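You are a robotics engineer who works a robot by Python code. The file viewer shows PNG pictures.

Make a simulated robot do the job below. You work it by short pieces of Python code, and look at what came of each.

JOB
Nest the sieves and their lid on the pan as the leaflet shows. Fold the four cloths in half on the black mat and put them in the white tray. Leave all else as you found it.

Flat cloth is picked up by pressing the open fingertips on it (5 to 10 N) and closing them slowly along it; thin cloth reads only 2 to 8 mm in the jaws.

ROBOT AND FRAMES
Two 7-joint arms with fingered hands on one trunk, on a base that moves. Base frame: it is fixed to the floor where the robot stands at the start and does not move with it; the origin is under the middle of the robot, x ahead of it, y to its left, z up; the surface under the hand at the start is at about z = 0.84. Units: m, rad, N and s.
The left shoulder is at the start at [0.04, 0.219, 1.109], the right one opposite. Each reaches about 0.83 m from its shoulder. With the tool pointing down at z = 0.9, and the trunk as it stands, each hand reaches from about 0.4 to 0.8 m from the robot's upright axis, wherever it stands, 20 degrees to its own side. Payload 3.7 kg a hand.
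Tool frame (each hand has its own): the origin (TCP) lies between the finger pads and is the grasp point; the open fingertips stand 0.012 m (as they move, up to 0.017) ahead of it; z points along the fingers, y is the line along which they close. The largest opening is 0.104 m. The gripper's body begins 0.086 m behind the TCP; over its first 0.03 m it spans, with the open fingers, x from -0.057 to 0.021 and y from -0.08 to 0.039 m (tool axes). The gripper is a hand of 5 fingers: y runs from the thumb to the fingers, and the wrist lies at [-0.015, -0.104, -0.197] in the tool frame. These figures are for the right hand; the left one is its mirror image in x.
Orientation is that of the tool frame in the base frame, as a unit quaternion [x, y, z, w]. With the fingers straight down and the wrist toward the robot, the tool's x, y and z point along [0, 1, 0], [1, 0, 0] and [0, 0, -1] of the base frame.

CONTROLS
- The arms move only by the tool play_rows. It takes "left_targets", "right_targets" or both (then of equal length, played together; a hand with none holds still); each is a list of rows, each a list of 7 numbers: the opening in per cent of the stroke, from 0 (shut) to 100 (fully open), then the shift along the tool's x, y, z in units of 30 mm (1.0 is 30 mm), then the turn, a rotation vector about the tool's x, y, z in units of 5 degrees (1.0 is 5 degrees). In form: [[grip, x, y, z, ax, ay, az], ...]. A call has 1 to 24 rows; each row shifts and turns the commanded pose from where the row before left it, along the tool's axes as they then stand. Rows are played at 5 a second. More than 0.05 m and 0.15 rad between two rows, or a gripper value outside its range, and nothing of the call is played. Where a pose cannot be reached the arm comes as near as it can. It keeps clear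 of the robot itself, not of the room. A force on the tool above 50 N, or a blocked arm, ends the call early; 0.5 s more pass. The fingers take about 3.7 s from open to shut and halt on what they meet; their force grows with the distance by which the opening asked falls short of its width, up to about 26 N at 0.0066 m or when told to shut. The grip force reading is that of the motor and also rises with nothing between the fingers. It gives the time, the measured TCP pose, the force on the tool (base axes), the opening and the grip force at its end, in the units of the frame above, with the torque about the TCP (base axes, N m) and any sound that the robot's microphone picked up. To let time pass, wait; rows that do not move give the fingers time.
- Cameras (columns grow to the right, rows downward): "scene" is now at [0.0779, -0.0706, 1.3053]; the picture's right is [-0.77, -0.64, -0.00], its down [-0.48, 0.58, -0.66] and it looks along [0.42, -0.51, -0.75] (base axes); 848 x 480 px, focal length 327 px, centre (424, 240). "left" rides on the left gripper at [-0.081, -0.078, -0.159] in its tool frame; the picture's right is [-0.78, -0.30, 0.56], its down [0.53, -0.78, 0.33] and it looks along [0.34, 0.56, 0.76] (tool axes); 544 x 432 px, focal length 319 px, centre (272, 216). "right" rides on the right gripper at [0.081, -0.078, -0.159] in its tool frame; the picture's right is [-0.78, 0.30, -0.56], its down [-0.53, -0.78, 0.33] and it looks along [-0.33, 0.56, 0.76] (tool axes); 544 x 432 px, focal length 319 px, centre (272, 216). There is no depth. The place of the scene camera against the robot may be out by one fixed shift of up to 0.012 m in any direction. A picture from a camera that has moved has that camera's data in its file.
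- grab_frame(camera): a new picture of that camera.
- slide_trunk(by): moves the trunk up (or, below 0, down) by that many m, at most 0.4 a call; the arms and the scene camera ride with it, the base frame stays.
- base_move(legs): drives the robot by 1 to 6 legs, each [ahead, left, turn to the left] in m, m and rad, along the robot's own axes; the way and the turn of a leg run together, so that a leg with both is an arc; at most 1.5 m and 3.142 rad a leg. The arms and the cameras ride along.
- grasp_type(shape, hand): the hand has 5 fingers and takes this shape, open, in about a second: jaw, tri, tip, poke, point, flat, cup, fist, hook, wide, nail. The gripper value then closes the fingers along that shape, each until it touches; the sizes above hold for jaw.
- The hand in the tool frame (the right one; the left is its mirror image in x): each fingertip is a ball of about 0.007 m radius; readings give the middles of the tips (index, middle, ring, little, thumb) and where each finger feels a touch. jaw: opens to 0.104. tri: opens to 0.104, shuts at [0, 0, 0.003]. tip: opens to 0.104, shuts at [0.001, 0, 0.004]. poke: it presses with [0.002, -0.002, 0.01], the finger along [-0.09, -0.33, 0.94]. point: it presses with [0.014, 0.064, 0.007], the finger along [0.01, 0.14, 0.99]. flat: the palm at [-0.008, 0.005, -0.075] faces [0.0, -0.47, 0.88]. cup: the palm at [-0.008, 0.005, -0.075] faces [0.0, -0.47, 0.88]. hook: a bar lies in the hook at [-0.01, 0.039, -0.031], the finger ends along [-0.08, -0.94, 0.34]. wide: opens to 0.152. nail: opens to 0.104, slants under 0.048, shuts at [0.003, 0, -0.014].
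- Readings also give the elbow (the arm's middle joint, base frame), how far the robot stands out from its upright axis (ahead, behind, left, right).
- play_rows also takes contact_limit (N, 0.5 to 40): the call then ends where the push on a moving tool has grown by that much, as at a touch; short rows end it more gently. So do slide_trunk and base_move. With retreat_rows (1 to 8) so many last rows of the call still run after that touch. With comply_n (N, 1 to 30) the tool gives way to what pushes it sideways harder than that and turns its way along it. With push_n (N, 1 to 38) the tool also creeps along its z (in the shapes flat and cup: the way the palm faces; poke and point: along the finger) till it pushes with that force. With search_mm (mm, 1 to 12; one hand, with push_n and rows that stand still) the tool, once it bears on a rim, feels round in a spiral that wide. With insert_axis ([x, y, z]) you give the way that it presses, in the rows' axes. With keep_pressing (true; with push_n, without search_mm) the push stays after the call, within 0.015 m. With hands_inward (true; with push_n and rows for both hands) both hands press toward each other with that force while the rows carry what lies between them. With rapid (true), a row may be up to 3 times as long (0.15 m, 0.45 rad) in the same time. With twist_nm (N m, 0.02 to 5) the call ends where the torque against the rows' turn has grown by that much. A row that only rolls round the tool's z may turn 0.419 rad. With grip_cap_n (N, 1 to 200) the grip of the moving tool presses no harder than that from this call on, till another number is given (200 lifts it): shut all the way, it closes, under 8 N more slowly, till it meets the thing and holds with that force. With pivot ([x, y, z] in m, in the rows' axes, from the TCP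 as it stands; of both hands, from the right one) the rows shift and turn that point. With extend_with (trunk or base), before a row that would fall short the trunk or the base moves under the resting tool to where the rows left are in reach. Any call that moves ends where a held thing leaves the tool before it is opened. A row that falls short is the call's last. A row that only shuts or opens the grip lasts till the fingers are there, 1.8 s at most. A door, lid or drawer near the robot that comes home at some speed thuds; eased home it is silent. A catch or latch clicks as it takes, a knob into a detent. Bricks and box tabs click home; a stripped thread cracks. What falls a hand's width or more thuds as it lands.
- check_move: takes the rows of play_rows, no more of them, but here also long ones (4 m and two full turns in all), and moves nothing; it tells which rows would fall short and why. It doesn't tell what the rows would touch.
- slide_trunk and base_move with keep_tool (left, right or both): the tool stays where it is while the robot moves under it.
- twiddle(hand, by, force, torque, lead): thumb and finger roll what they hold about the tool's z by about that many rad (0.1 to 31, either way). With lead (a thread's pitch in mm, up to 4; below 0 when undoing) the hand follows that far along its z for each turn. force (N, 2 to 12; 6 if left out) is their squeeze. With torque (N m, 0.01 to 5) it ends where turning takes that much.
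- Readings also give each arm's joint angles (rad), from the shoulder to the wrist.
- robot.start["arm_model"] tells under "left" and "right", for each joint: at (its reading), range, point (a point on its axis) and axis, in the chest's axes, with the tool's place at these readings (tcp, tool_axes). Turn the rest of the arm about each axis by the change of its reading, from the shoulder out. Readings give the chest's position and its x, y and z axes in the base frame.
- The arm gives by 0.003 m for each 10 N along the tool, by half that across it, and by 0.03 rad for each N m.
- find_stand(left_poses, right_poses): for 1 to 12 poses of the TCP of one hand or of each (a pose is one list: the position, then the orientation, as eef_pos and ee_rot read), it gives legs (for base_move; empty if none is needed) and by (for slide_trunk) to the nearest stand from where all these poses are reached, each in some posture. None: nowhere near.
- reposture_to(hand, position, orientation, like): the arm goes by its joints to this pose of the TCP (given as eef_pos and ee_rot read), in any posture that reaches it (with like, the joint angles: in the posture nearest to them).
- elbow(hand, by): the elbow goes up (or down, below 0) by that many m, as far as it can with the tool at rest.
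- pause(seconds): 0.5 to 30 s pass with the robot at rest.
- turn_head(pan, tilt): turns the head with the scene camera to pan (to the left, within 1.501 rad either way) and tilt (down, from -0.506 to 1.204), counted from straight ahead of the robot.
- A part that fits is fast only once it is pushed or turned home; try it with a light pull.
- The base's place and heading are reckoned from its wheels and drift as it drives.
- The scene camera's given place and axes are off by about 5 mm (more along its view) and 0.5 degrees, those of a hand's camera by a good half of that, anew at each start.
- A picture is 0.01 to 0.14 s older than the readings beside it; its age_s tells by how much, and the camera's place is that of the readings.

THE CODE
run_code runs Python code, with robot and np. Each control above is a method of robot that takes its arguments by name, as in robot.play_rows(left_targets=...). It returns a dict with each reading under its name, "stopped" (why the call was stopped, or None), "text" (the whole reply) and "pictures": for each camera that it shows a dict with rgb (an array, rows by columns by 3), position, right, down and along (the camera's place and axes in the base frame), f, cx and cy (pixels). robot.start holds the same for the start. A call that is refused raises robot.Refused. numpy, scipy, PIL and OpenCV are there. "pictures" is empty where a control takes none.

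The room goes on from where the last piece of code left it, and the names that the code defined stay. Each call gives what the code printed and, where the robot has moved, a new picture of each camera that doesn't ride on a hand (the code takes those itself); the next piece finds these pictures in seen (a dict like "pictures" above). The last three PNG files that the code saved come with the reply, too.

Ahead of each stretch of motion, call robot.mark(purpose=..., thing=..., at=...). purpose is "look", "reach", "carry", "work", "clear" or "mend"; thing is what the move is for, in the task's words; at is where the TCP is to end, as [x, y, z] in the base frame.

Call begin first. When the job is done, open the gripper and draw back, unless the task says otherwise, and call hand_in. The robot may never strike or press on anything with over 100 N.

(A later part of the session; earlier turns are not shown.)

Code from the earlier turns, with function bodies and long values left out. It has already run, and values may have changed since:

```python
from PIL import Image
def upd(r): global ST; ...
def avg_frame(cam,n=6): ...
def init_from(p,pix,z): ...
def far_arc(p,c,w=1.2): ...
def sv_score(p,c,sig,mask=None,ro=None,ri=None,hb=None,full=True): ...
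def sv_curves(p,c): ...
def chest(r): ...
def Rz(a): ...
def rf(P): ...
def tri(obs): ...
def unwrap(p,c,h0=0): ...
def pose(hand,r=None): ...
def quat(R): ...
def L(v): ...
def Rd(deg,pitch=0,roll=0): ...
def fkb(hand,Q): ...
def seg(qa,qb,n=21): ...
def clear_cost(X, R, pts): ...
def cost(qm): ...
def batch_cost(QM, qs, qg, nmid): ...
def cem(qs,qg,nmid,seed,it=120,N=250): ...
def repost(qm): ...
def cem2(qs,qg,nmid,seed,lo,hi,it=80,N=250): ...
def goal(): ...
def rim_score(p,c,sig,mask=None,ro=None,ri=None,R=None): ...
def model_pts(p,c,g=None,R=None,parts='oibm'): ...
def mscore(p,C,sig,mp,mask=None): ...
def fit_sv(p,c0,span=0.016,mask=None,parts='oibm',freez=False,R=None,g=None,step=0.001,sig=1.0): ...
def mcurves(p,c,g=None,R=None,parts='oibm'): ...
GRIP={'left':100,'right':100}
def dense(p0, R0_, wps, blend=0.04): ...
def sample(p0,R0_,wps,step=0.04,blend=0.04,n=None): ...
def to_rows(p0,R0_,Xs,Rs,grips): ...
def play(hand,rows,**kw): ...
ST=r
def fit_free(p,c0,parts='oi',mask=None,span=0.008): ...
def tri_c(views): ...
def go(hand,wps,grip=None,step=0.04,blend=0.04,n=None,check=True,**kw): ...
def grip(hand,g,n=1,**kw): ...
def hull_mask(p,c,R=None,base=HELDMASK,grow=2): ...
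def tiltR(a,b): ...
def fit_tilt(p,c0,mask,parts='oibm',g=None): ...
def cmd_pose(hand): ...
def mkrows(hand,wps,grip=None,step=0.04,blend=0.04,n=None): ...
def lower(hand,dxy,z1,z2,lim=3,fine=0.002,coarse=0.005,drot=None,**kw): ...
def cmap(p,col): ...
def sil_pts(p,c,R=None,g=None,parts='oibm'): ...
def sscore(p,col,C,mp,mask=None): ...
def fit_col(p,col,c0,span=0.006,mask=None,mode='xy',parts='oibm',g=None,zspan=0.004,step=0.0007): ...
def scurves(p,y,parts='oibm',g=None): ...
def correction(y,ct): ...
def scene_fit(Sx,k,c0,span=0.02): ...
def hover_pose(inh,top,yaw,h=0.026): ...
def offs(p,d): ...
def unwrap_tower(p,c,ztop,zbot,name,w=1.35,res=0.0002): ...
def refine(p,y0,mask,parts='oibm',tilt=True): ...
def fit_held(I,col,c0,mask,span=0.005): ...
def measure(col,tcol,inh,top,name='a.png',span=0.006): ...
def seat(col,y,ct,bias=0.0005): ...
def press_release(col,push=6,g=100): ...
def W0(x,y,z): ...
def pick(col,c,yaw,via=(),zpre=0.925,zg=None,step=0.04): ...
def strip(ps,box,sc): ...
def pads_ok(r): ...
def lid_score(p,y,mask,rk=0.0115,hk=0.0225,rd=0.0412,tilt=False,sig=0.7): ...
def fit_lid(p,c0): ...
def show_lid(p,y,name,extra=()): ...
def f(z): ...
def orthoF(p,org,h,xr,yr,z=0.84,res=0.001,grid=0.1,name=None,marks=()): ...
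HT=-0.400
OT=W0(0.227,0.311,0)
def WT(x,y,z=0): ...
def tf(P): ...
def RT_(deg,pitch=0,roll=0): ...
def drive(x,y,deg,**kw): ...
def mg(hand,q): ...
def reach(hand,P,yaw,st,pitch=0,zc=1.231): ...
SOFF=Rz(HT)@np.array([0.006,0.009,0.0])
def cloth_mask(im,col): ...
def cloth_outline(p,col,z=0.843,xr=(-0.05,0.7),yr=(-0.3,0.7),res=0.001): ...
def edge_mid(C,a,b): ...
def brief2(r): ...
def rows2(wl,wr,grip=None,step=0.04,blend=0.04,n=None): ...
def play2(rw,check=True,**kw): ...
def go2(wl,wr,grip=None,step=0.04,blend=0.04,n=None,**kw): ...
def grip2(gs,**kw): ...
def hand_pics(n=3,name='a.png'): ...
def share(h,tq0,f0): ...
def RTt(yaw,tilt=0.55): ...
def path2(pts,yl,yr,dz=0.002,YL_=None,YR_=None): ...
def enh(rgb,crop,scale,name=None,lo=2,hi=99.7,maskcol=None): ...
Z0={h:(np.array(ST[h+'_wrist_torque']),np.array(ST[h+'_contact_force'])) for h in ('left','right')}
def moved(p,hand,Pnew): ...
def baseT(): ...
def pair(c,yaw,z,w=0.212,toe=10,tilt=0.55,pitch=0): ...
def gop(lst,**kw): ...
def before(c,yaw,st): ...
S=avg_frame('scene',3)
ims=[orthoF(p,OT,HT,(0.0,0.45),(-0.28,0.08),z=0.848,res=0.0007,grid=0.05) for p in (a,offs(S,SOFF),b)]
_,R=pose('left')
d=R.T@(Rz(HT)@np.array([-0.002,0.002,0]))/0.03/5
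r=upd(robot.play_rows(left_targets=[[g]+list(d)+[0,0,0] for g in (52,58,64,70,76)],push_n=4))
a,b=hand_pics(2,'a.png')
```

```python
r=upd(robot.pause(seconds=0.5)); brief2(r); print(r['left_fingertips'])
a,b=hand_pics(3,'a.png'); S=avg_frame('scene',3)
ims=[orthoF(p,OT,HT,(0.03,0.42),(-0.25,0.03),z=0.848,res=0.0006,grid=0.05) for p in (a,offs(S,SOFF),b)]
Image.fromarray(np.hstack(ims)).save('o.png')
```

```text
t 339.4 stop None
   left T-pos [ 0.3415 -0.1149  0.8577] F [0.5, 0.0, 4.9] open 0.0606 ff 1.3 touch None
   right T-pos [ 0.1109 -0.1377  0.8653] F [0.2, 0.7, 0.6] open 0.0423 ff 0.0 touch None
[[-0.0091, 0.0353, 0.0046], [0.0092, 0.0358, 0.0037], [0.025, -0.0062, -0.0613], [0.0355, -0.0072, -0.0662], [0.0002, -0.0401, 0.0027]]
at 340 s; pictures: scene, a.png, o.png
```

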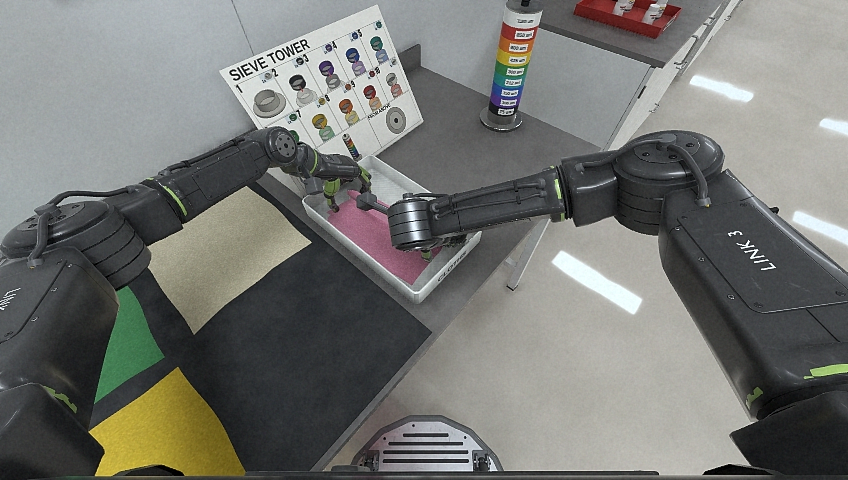

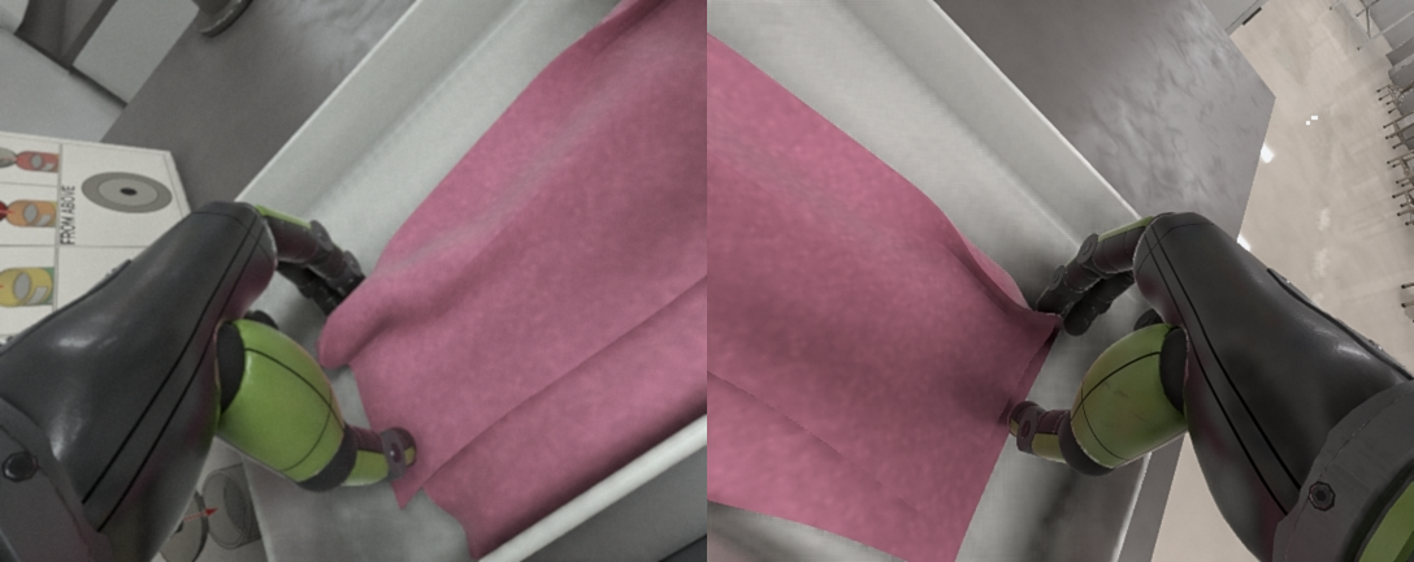

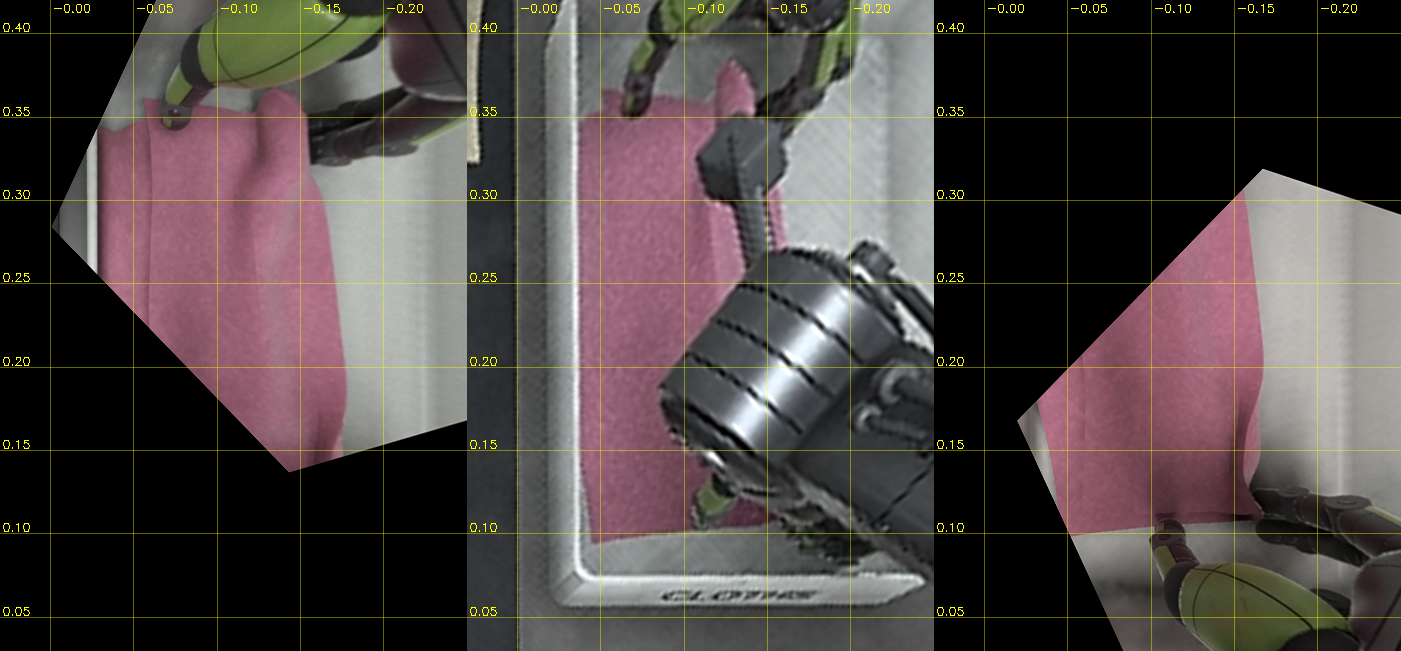

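```python
STY=np.array([-0.345,0.455,0.])
c,yaw=before((0.13,0.457),0,STY); print(c,yaw)
robot.mark(purpose='clear',thing='pink cloth',at=L(pair(c,yaw,0.98)[1][0]))
pl,pr=pair(c,yaw,0.98,w=0.22)
r=go2([(WT(0.338,-0.115,0.925),RTt(-100)),pl],[(WT(0.111,-0.139,0.927),RTt(-80)),pr],grip=dict(left=lambda f:76 if f<0.3 else 76-46*(f-0.3)/0.7,right=lambda f:40 if f<0.3 else 40-10*(f-0.3)/0.7),n=11,blend=0.03)
a,b=hand_pics(3,'a.png'); S=avg_frame('scene',3)
ims=[orthoF(p,OT,HT,(0.03,0.42),(-0.25,0.03),z=0.85,res=0.0006,grid=0.05) for p in (a,offs(S,SOFF),b)]
Image.fromarray(np.hstack(ims)).save('o.png')
```

```text
[ 0.11769113 -0.12188849] -48.013863231962986
t 342.4 stop None
   left T-pos [ 0.1997 -0.049   0.9809] F [0.4, -0.3, 0.8] open 0.0313 ff 0.1 touch None
   right T-pos [ 0.036  -0.1957  0.9815] F [0.1, 1.0, 0.6] open 0.031 ff 0.2 touch None
at 342 s; pictures: scene, a.png, o.png
```

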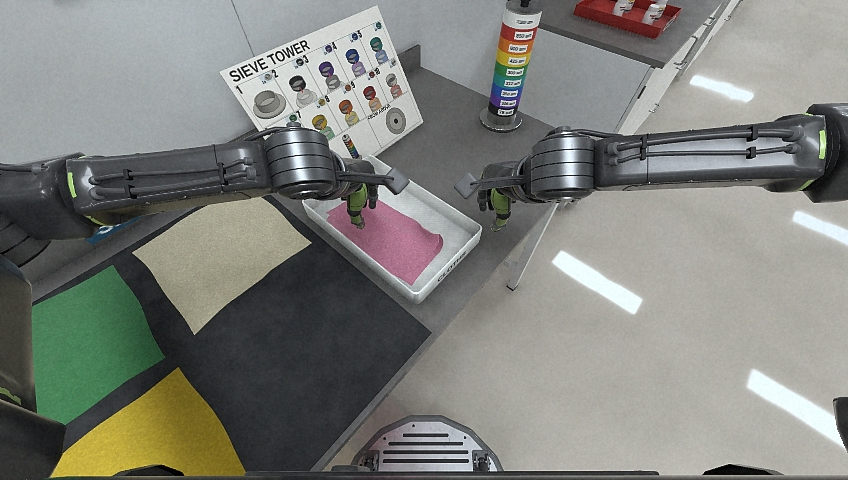

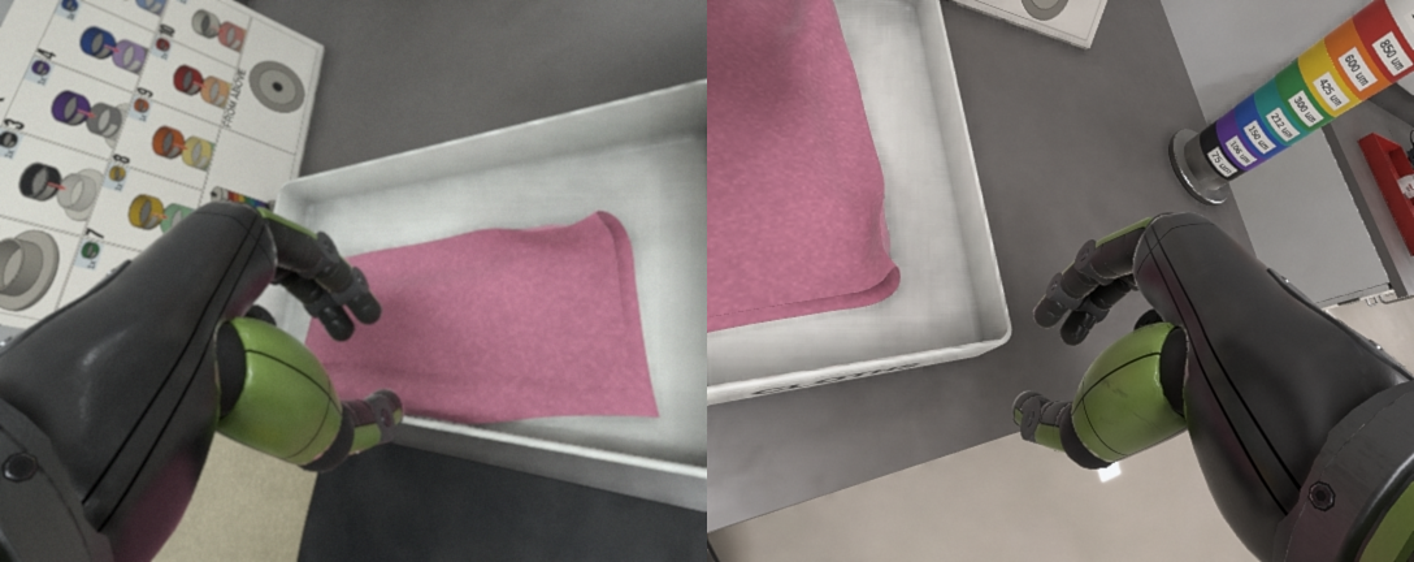

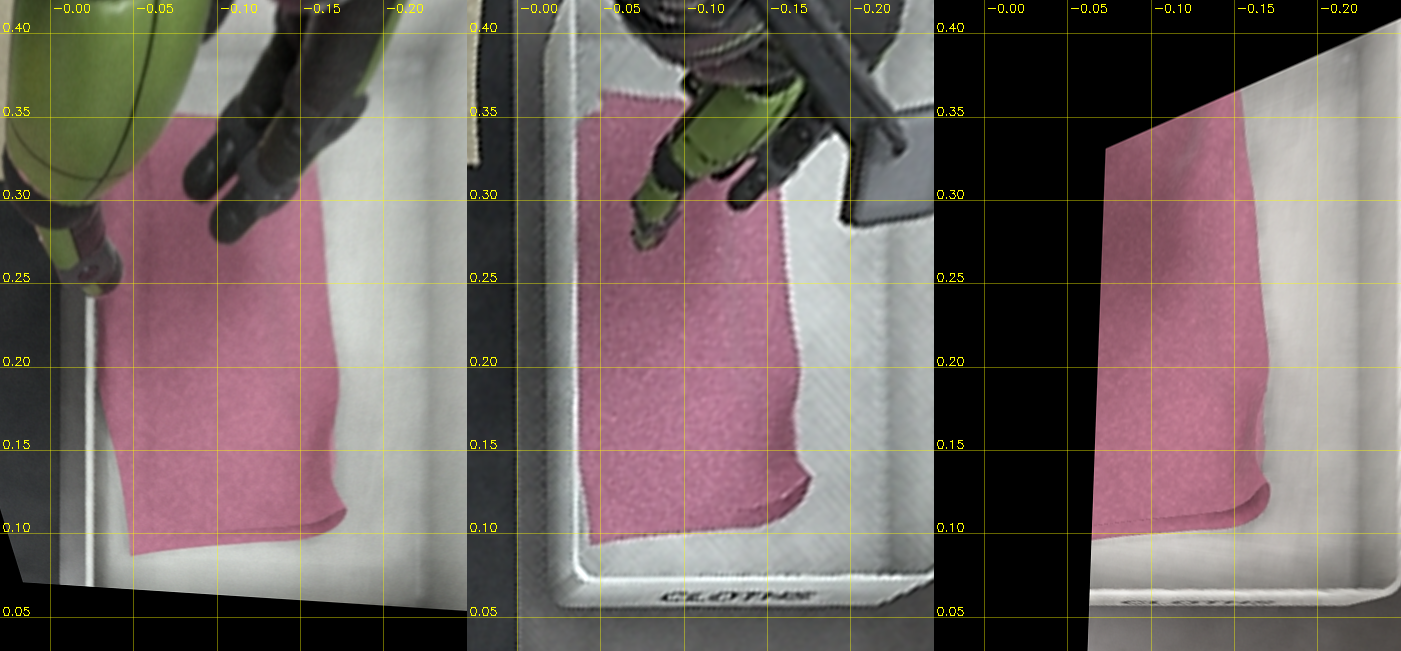

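```python
robot.mark(purpose='reach',thing='yellow cloth',at=L(WT(0.153,0.347,0.857)))
r=drive(*STY); brief2(r)
a,b=hand_pics(3,'a.png'); S=avg_frame('scene',3)
ims=[orthoF(p,OT,HT,(-0.03,0.35),(0.27,0.65),z=0.844,res=0.0007,grid=0.05) for p in (a,offs(S,SOFF),b)]
Image.fromarray(np.hstack(ims)).save('o.png')
```

```text
leg [-0.229  0.152  0.838]
t 345.2 None at [-0.347  0.452  0.   ] -0.2
t 345.2 stop None
   left T-pos [0.1315 0.5595 0.98  ] F [0.1, 0.1, 0.7] open 0.0316 ff 0.1 touch None
   right T-pos [0.1309 0.34   0.9802] F [-0.5, 0.7, 0.3] open 0.031 ff 0.1 touch None
at 345 s; pictures: scene, a.png, o.png
```

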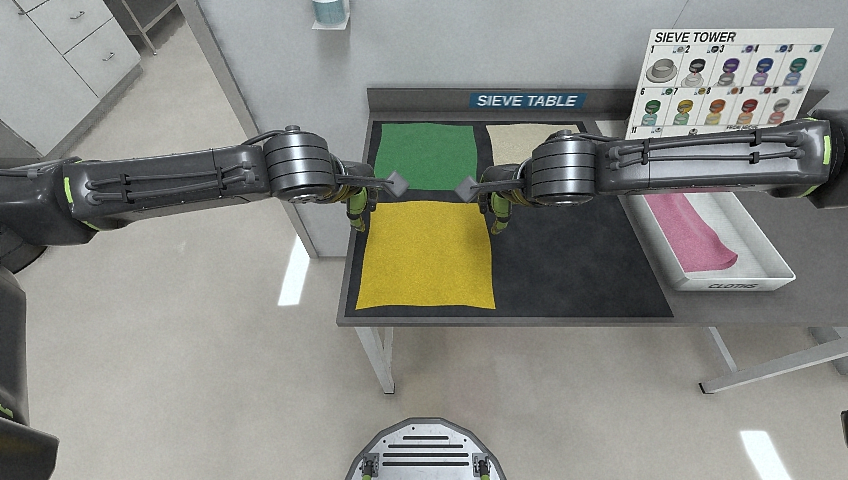

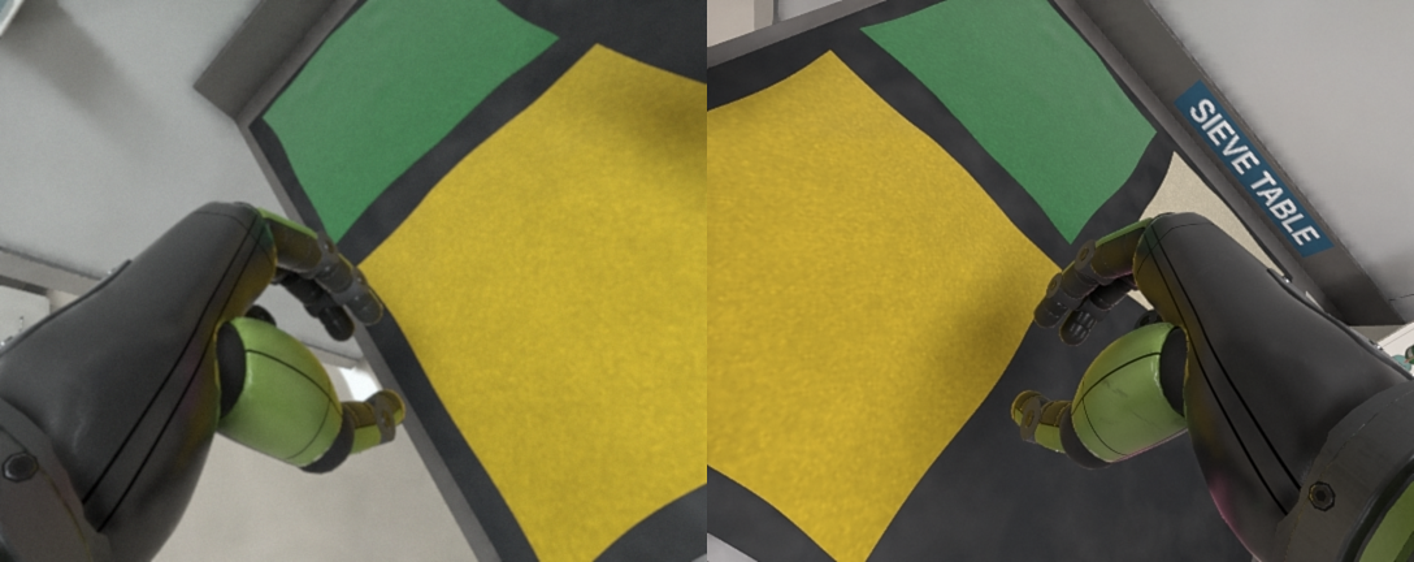

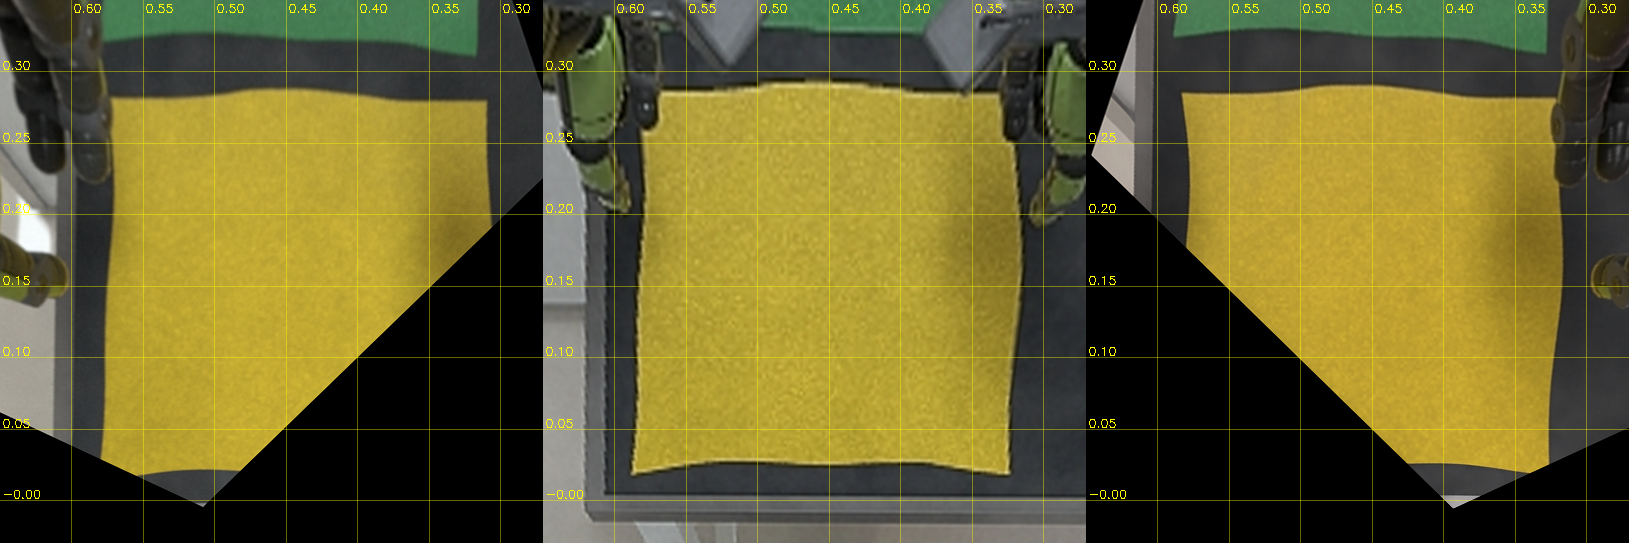

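```python
def pinch(PL,PR,yl=-10,yr=10,g=30,tl=0.3,tr=0.6,via=None,n=None,zl=0.859,zr=0.861):
    global Z0
    wl=[(WT(*PL,0.885),RTt(yl,tl)),(WT(*PL,zl),RTt(yl,tl))]; wr=[(WT(*PR,0.887),RTt(yr,tr)),(WT(*PR,zr),RTt(yr,tr))]
    if via is False: wl,wr=wl[1:],wr[1:]
    r=go2(wl,wr,grip=g,n=n,blend=0.015)
    Z0={h:(np.array(ST[h+'_wrist_torque']),np.array(ST[h+'_contact_force'])) for h in ('left','right')}
    r=grip2([g]*4,push_n=8); print([share(h,*Z0[h]) for h in Z0])
def look(xr,yr,z=0.845,res=0.0007,n=2):
    global a,b,S
    a,b=hand_pics(n,'a.png'); S=avg_frame('scene',n+1)
    Image.fromarray(np.hstack([orthoF(p,OT,HT,xr,yr,z=z,res=res,grid=0.05) for p in (a,offs(S,SOFF),b)])).save('o.png')
PL=np.array([0.1465,0.552]); PR=np.array([0.1475,0.340])
pinch(PL,PR,n=7)
look((-0.03,0.35),(0.27,0.65))
```

```text
t 347.7 stop None
   left T-pos [0.1464 0.5519 0.859 ] F [0.0, 0.2, 0.7] open 0.0316 ff 0.2 touch None
   right T-pos [0.1476 0.3391 0.861 ] F [-0.5, 0.7, 0.9] open 0.031 ff 0.0 touch None
t 349.0 stop None
   left T-pos [0.1473 0.5514 0.8547] F [-0.1, 1.0, 8.0] open 0.0322 ff 0.1 touch [None, None, None, None, [-0.0029, -0.0283, 0.0126]]
   right T-pos [0.148  0.3403 0.8577] F [-1.0, 0.3, 7.7] open 0.0313 ff 0.0 touch None
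[(np.float64(7.3), array([-0.0014, -0.0151])), (np.float64(6.8), array([0.0037, 0.0001]))]
at 349 s; pictures: scene, a.png, o.png
```

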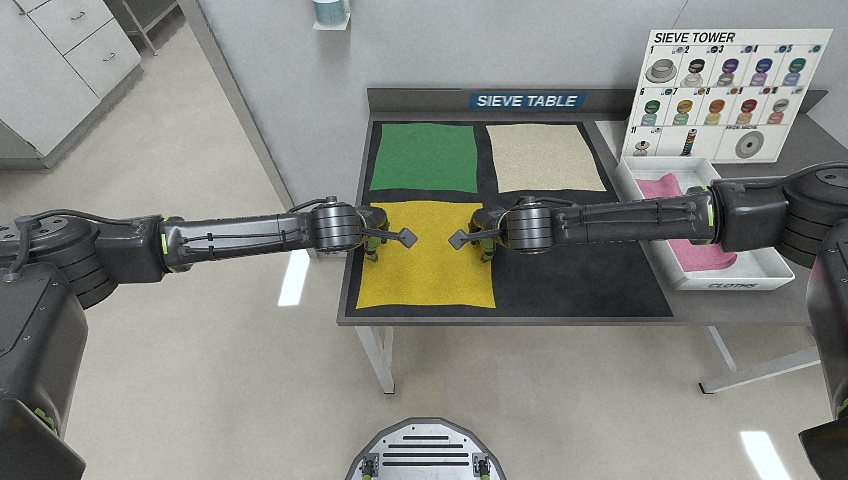

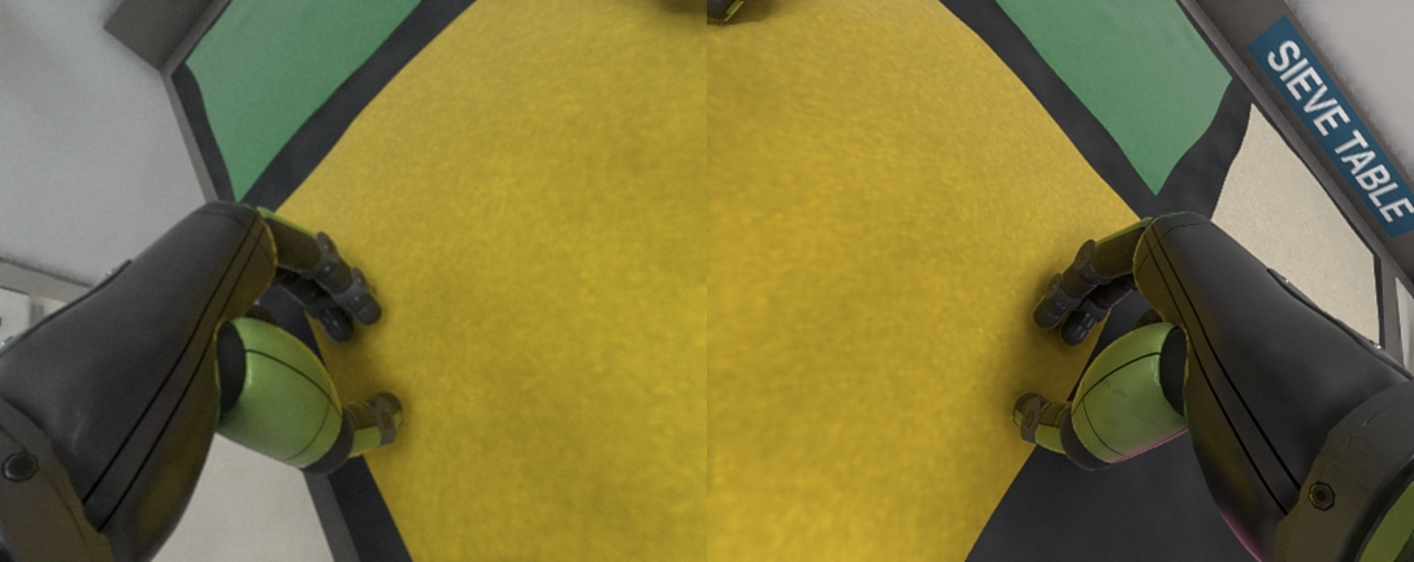

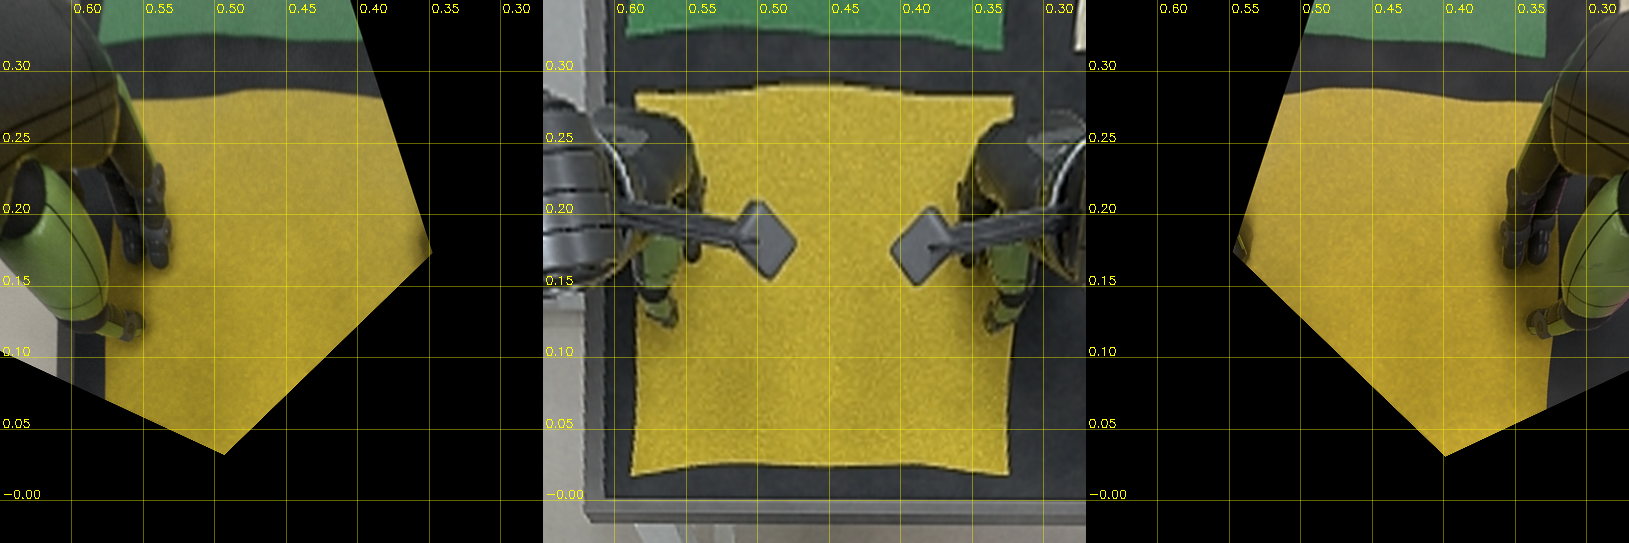

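```python
def shut(dl=0,dr=0):
    z=[0,0,0,0,0,0,0]
    pre=dict(left=[[GRIP['left'],0,0,0,dl/5,0,0]],right=[[GRIP['right'],0,0,0,dr/5,0,0]]) if (dl or dr) else dict(left=[],right=[])
    r=play2({h:pre[h]+[list(z),list(z)] for h in pre},check=False,push_n=8)
    print([np.round(np.array(r[h+'_fingertips'])[[0,1,4],1],4) for h in pre]); return r
robot.mark(purpose='work',thing='yellow cloth',at=L(WT(*PR,0.857)))
r=shut(0.2,0)
look((-0.03,0.35),(0.27,0.65))
```

```text
t 351.9 stop None
   left T-pos [0.148  0.5511 0.8552] F [0.6, -0.4, 7.0] open 0.0 ff 26.3 touch None
   right T-pos [0.1487 0.3406 0.8586] F [-0.5, 0.9, 7.9] open 0.0 ff 25.6 touch None
[array([-0.0009,  0.0005, -0.001 ]), array([ 0.0036,  0.0042, -0.0076])]
at 352 s; pictures: scene, a.png, o.png
```

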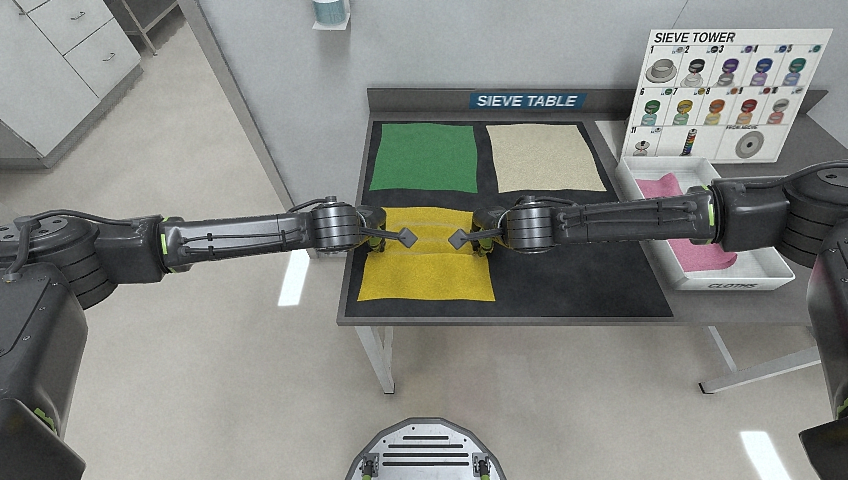

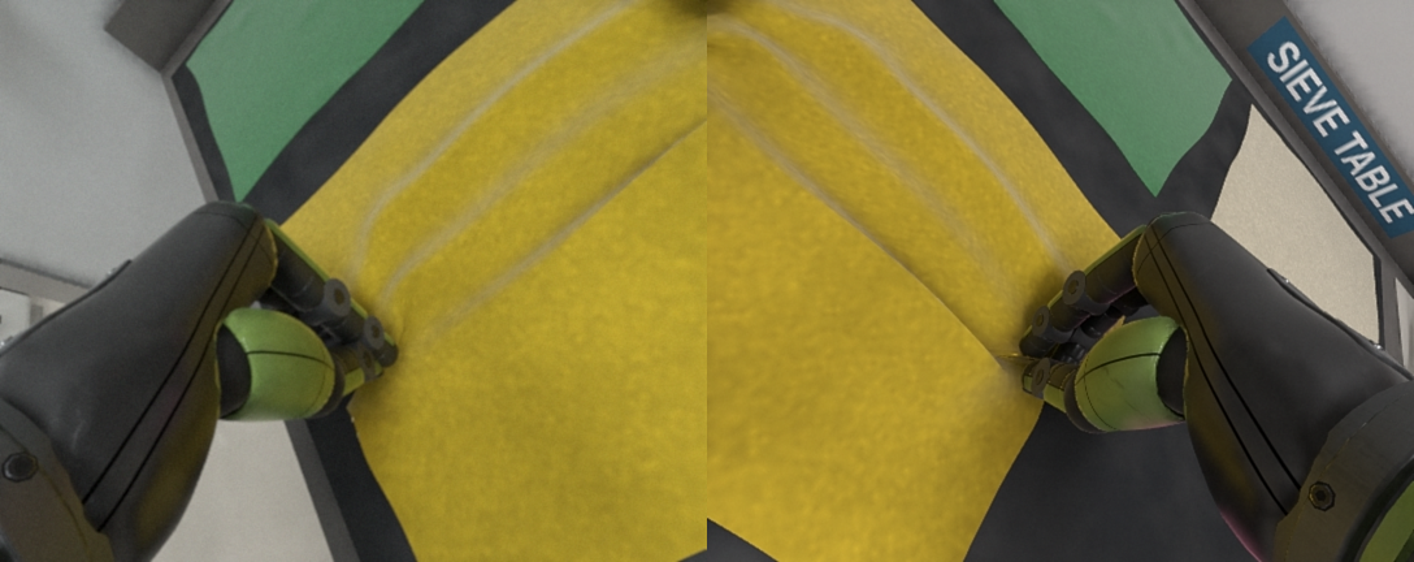

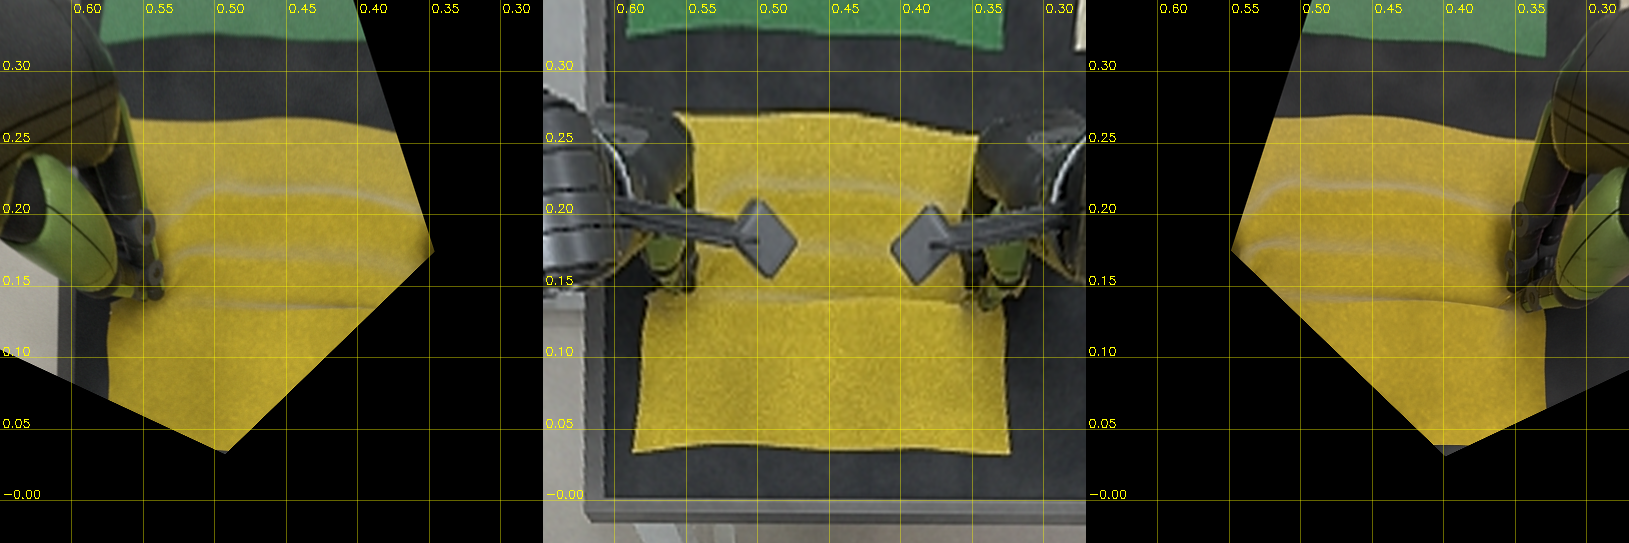

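```python
print(ST['left_fingertips'],ST['right_fingertips'])
robot.mark(purpose='work',thing='yellow cloth',at=L(WT(0.26,0.339,1.0)))
r=go2([(WT(*PL,0.895),RTt(-10))],[(WT(*PR,0.897),RTt(10))],grip=0,n=5)
print(ST['left_fingertips'],ST['right_fingertips'])
a,b=hand_pics(2,'a.png')
```

```text
[[-0.009, -0.0009, 0.0027], [0.0098, 0.0005, 0.0041], [0.024, -0.0058, -0.0634], [0.0363, -0.0074, -0.0695], [-0.0001, -0.001, 0.0022]] [[0.0085, 0.0036, 0.0042], [-0.009, 0.0042, 0.0044], [-0.0253, -0.0067, -0.0632], [-0.0355, -0.0064, -0.0677], [0.0011, -0.0076, 0.0038]]
t 353.4 stop None
   left T-pos [0.1463 0.5521 0.8954] F [0.3, 0.5, 0.7] open 0.0 ff 3.1 touch None
   right T-pos [0.1479 0.3402 0.8975] F [-0.4, 0.8, 0.2] open 0.0 ff 26.1 touch None
[[-0.0094, 0.0018, 0.0043], [0.0093, 0.0017, 0.0025], [0.0255, -0.0049, -0.0616], [0.0362, -0.0057, -0.0681], [-0.0001, -0.001, 0.0022]] [[0.0099, 0.0046, 0.0044], [-0.0091, 0.0008, 0.0029], [-0.0249, -0.0042, -0.0653], [-0.0365, -0.0056, -0.0698], [0.001, -0.0061, 0.0034]]
at 353 s; pictures: scene, a.png
```

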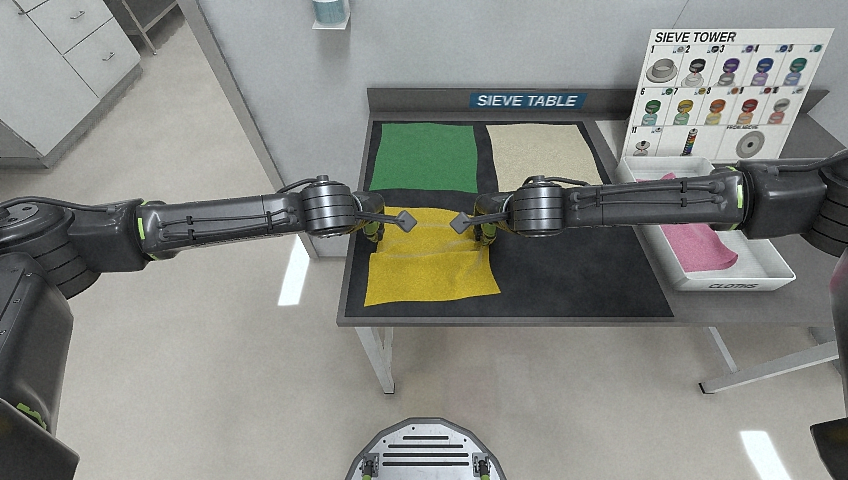

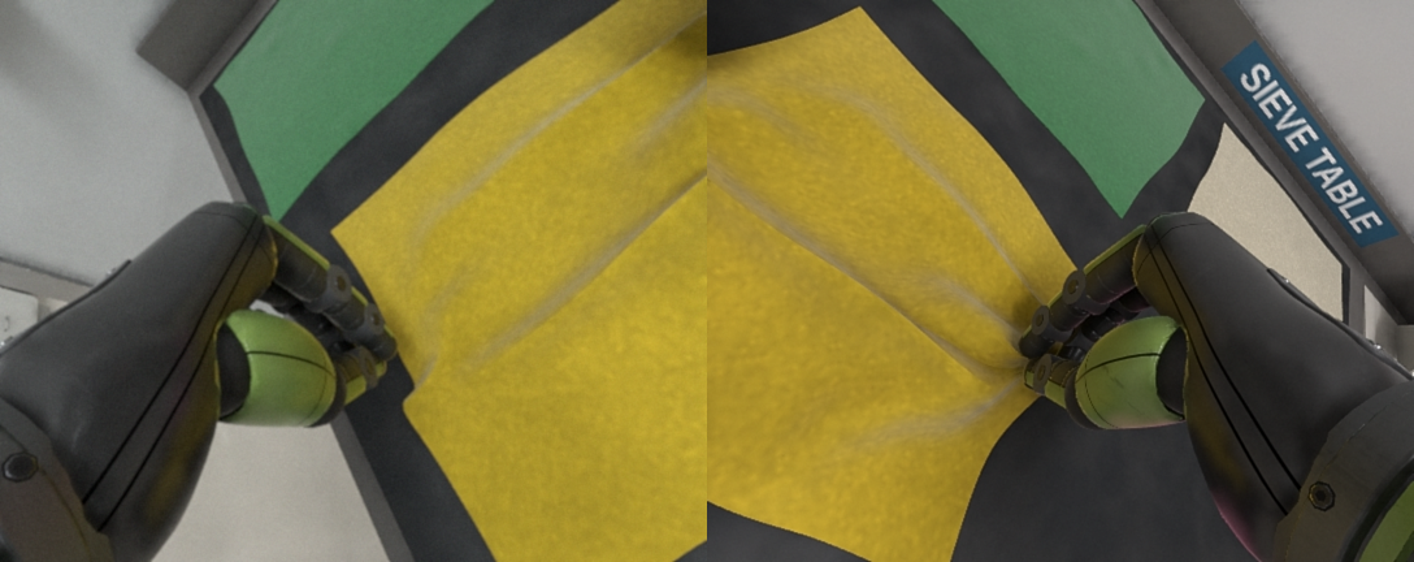

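```python
look((-0.03,0.35),(0.27,0.65))
```

```text
at 353 s; pictures: a.png, o.png
```

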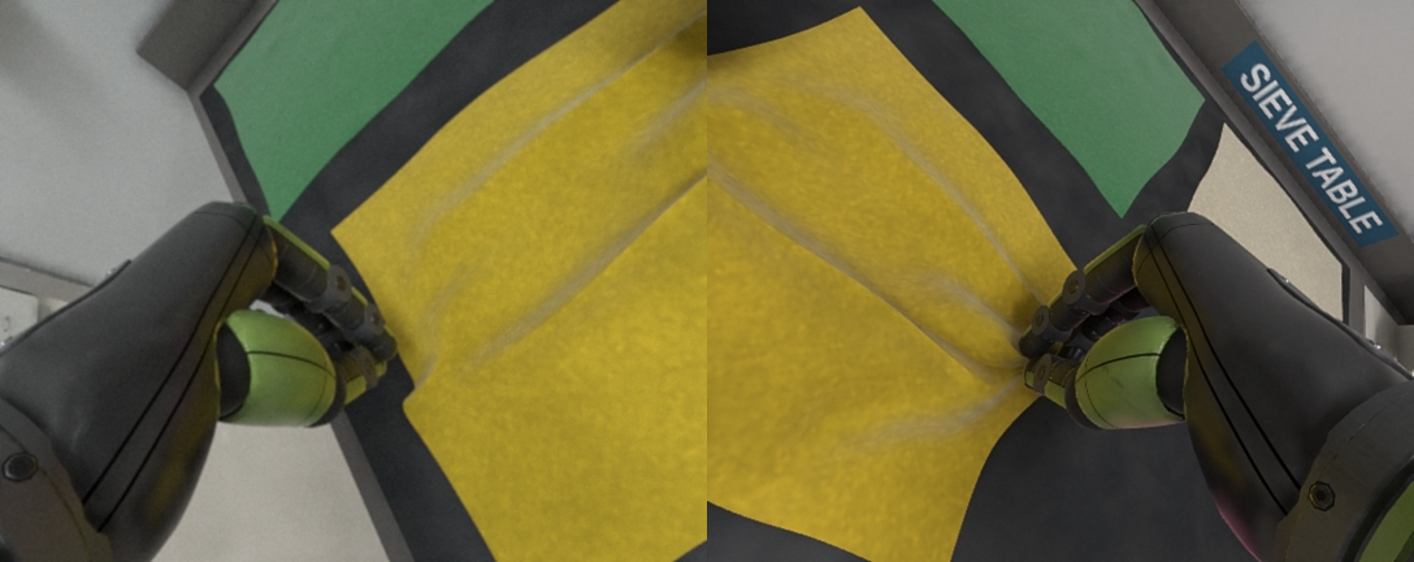

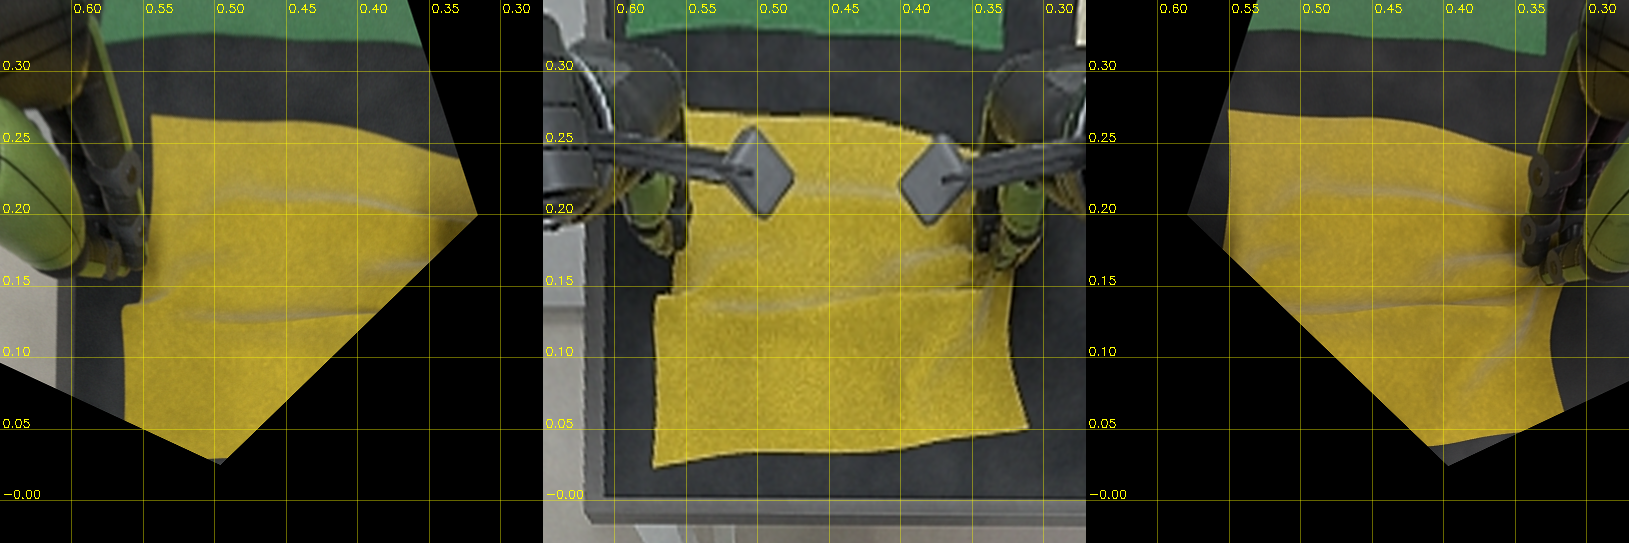

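```python
PL=np.array([0.142,0.531])
robot.mark(purpose='mend',thing='yellow cloth',at=L(WT(*PL,0.855)))
r=go('left',[(WT(0.144,0.54,0.893),RTt(-11,0.5)),(WT(*PL,0.878),RTt(-11,0.5)),(WT(*PL,0.859),RTt(-11,0.5))],grip=42,n=7,blend=0.01)
Z0['left']=(np.array(ST['left_wrist_torque']),np.array(ST['left_contact_force']))
r=upd(robot.play_rows(left_targets=[[42,0,0,0,0,0,0]]*4,push_n=8)); brief2(r); print(share('left',*Z0['left']))
look((-0.03,0.35),(0.27,0.65))
```

```text
t 355.2 stop None | pos [0.4551, 0.3702, 0.8593] F [0.3, 0.5, 0.7] T [-0.03, 0.07, -0.04] open 0.0438 ff 0.1
t 356.2 stop None
   left T-pos [0.1427 0.5302 0.8548] F [0.3, 0.0, 7.0] open 0.0441 ff 0.0 touch None
   right T-pos [0.1477 0.3401 0.8976] F [-0.4, 0.8, 0.3] open 0.0 ff 25.9 touch None
(np.float64(6.3), array([0.0034, 0.0206]))
at 356 s; pictures: scene, a.png, o.png
```

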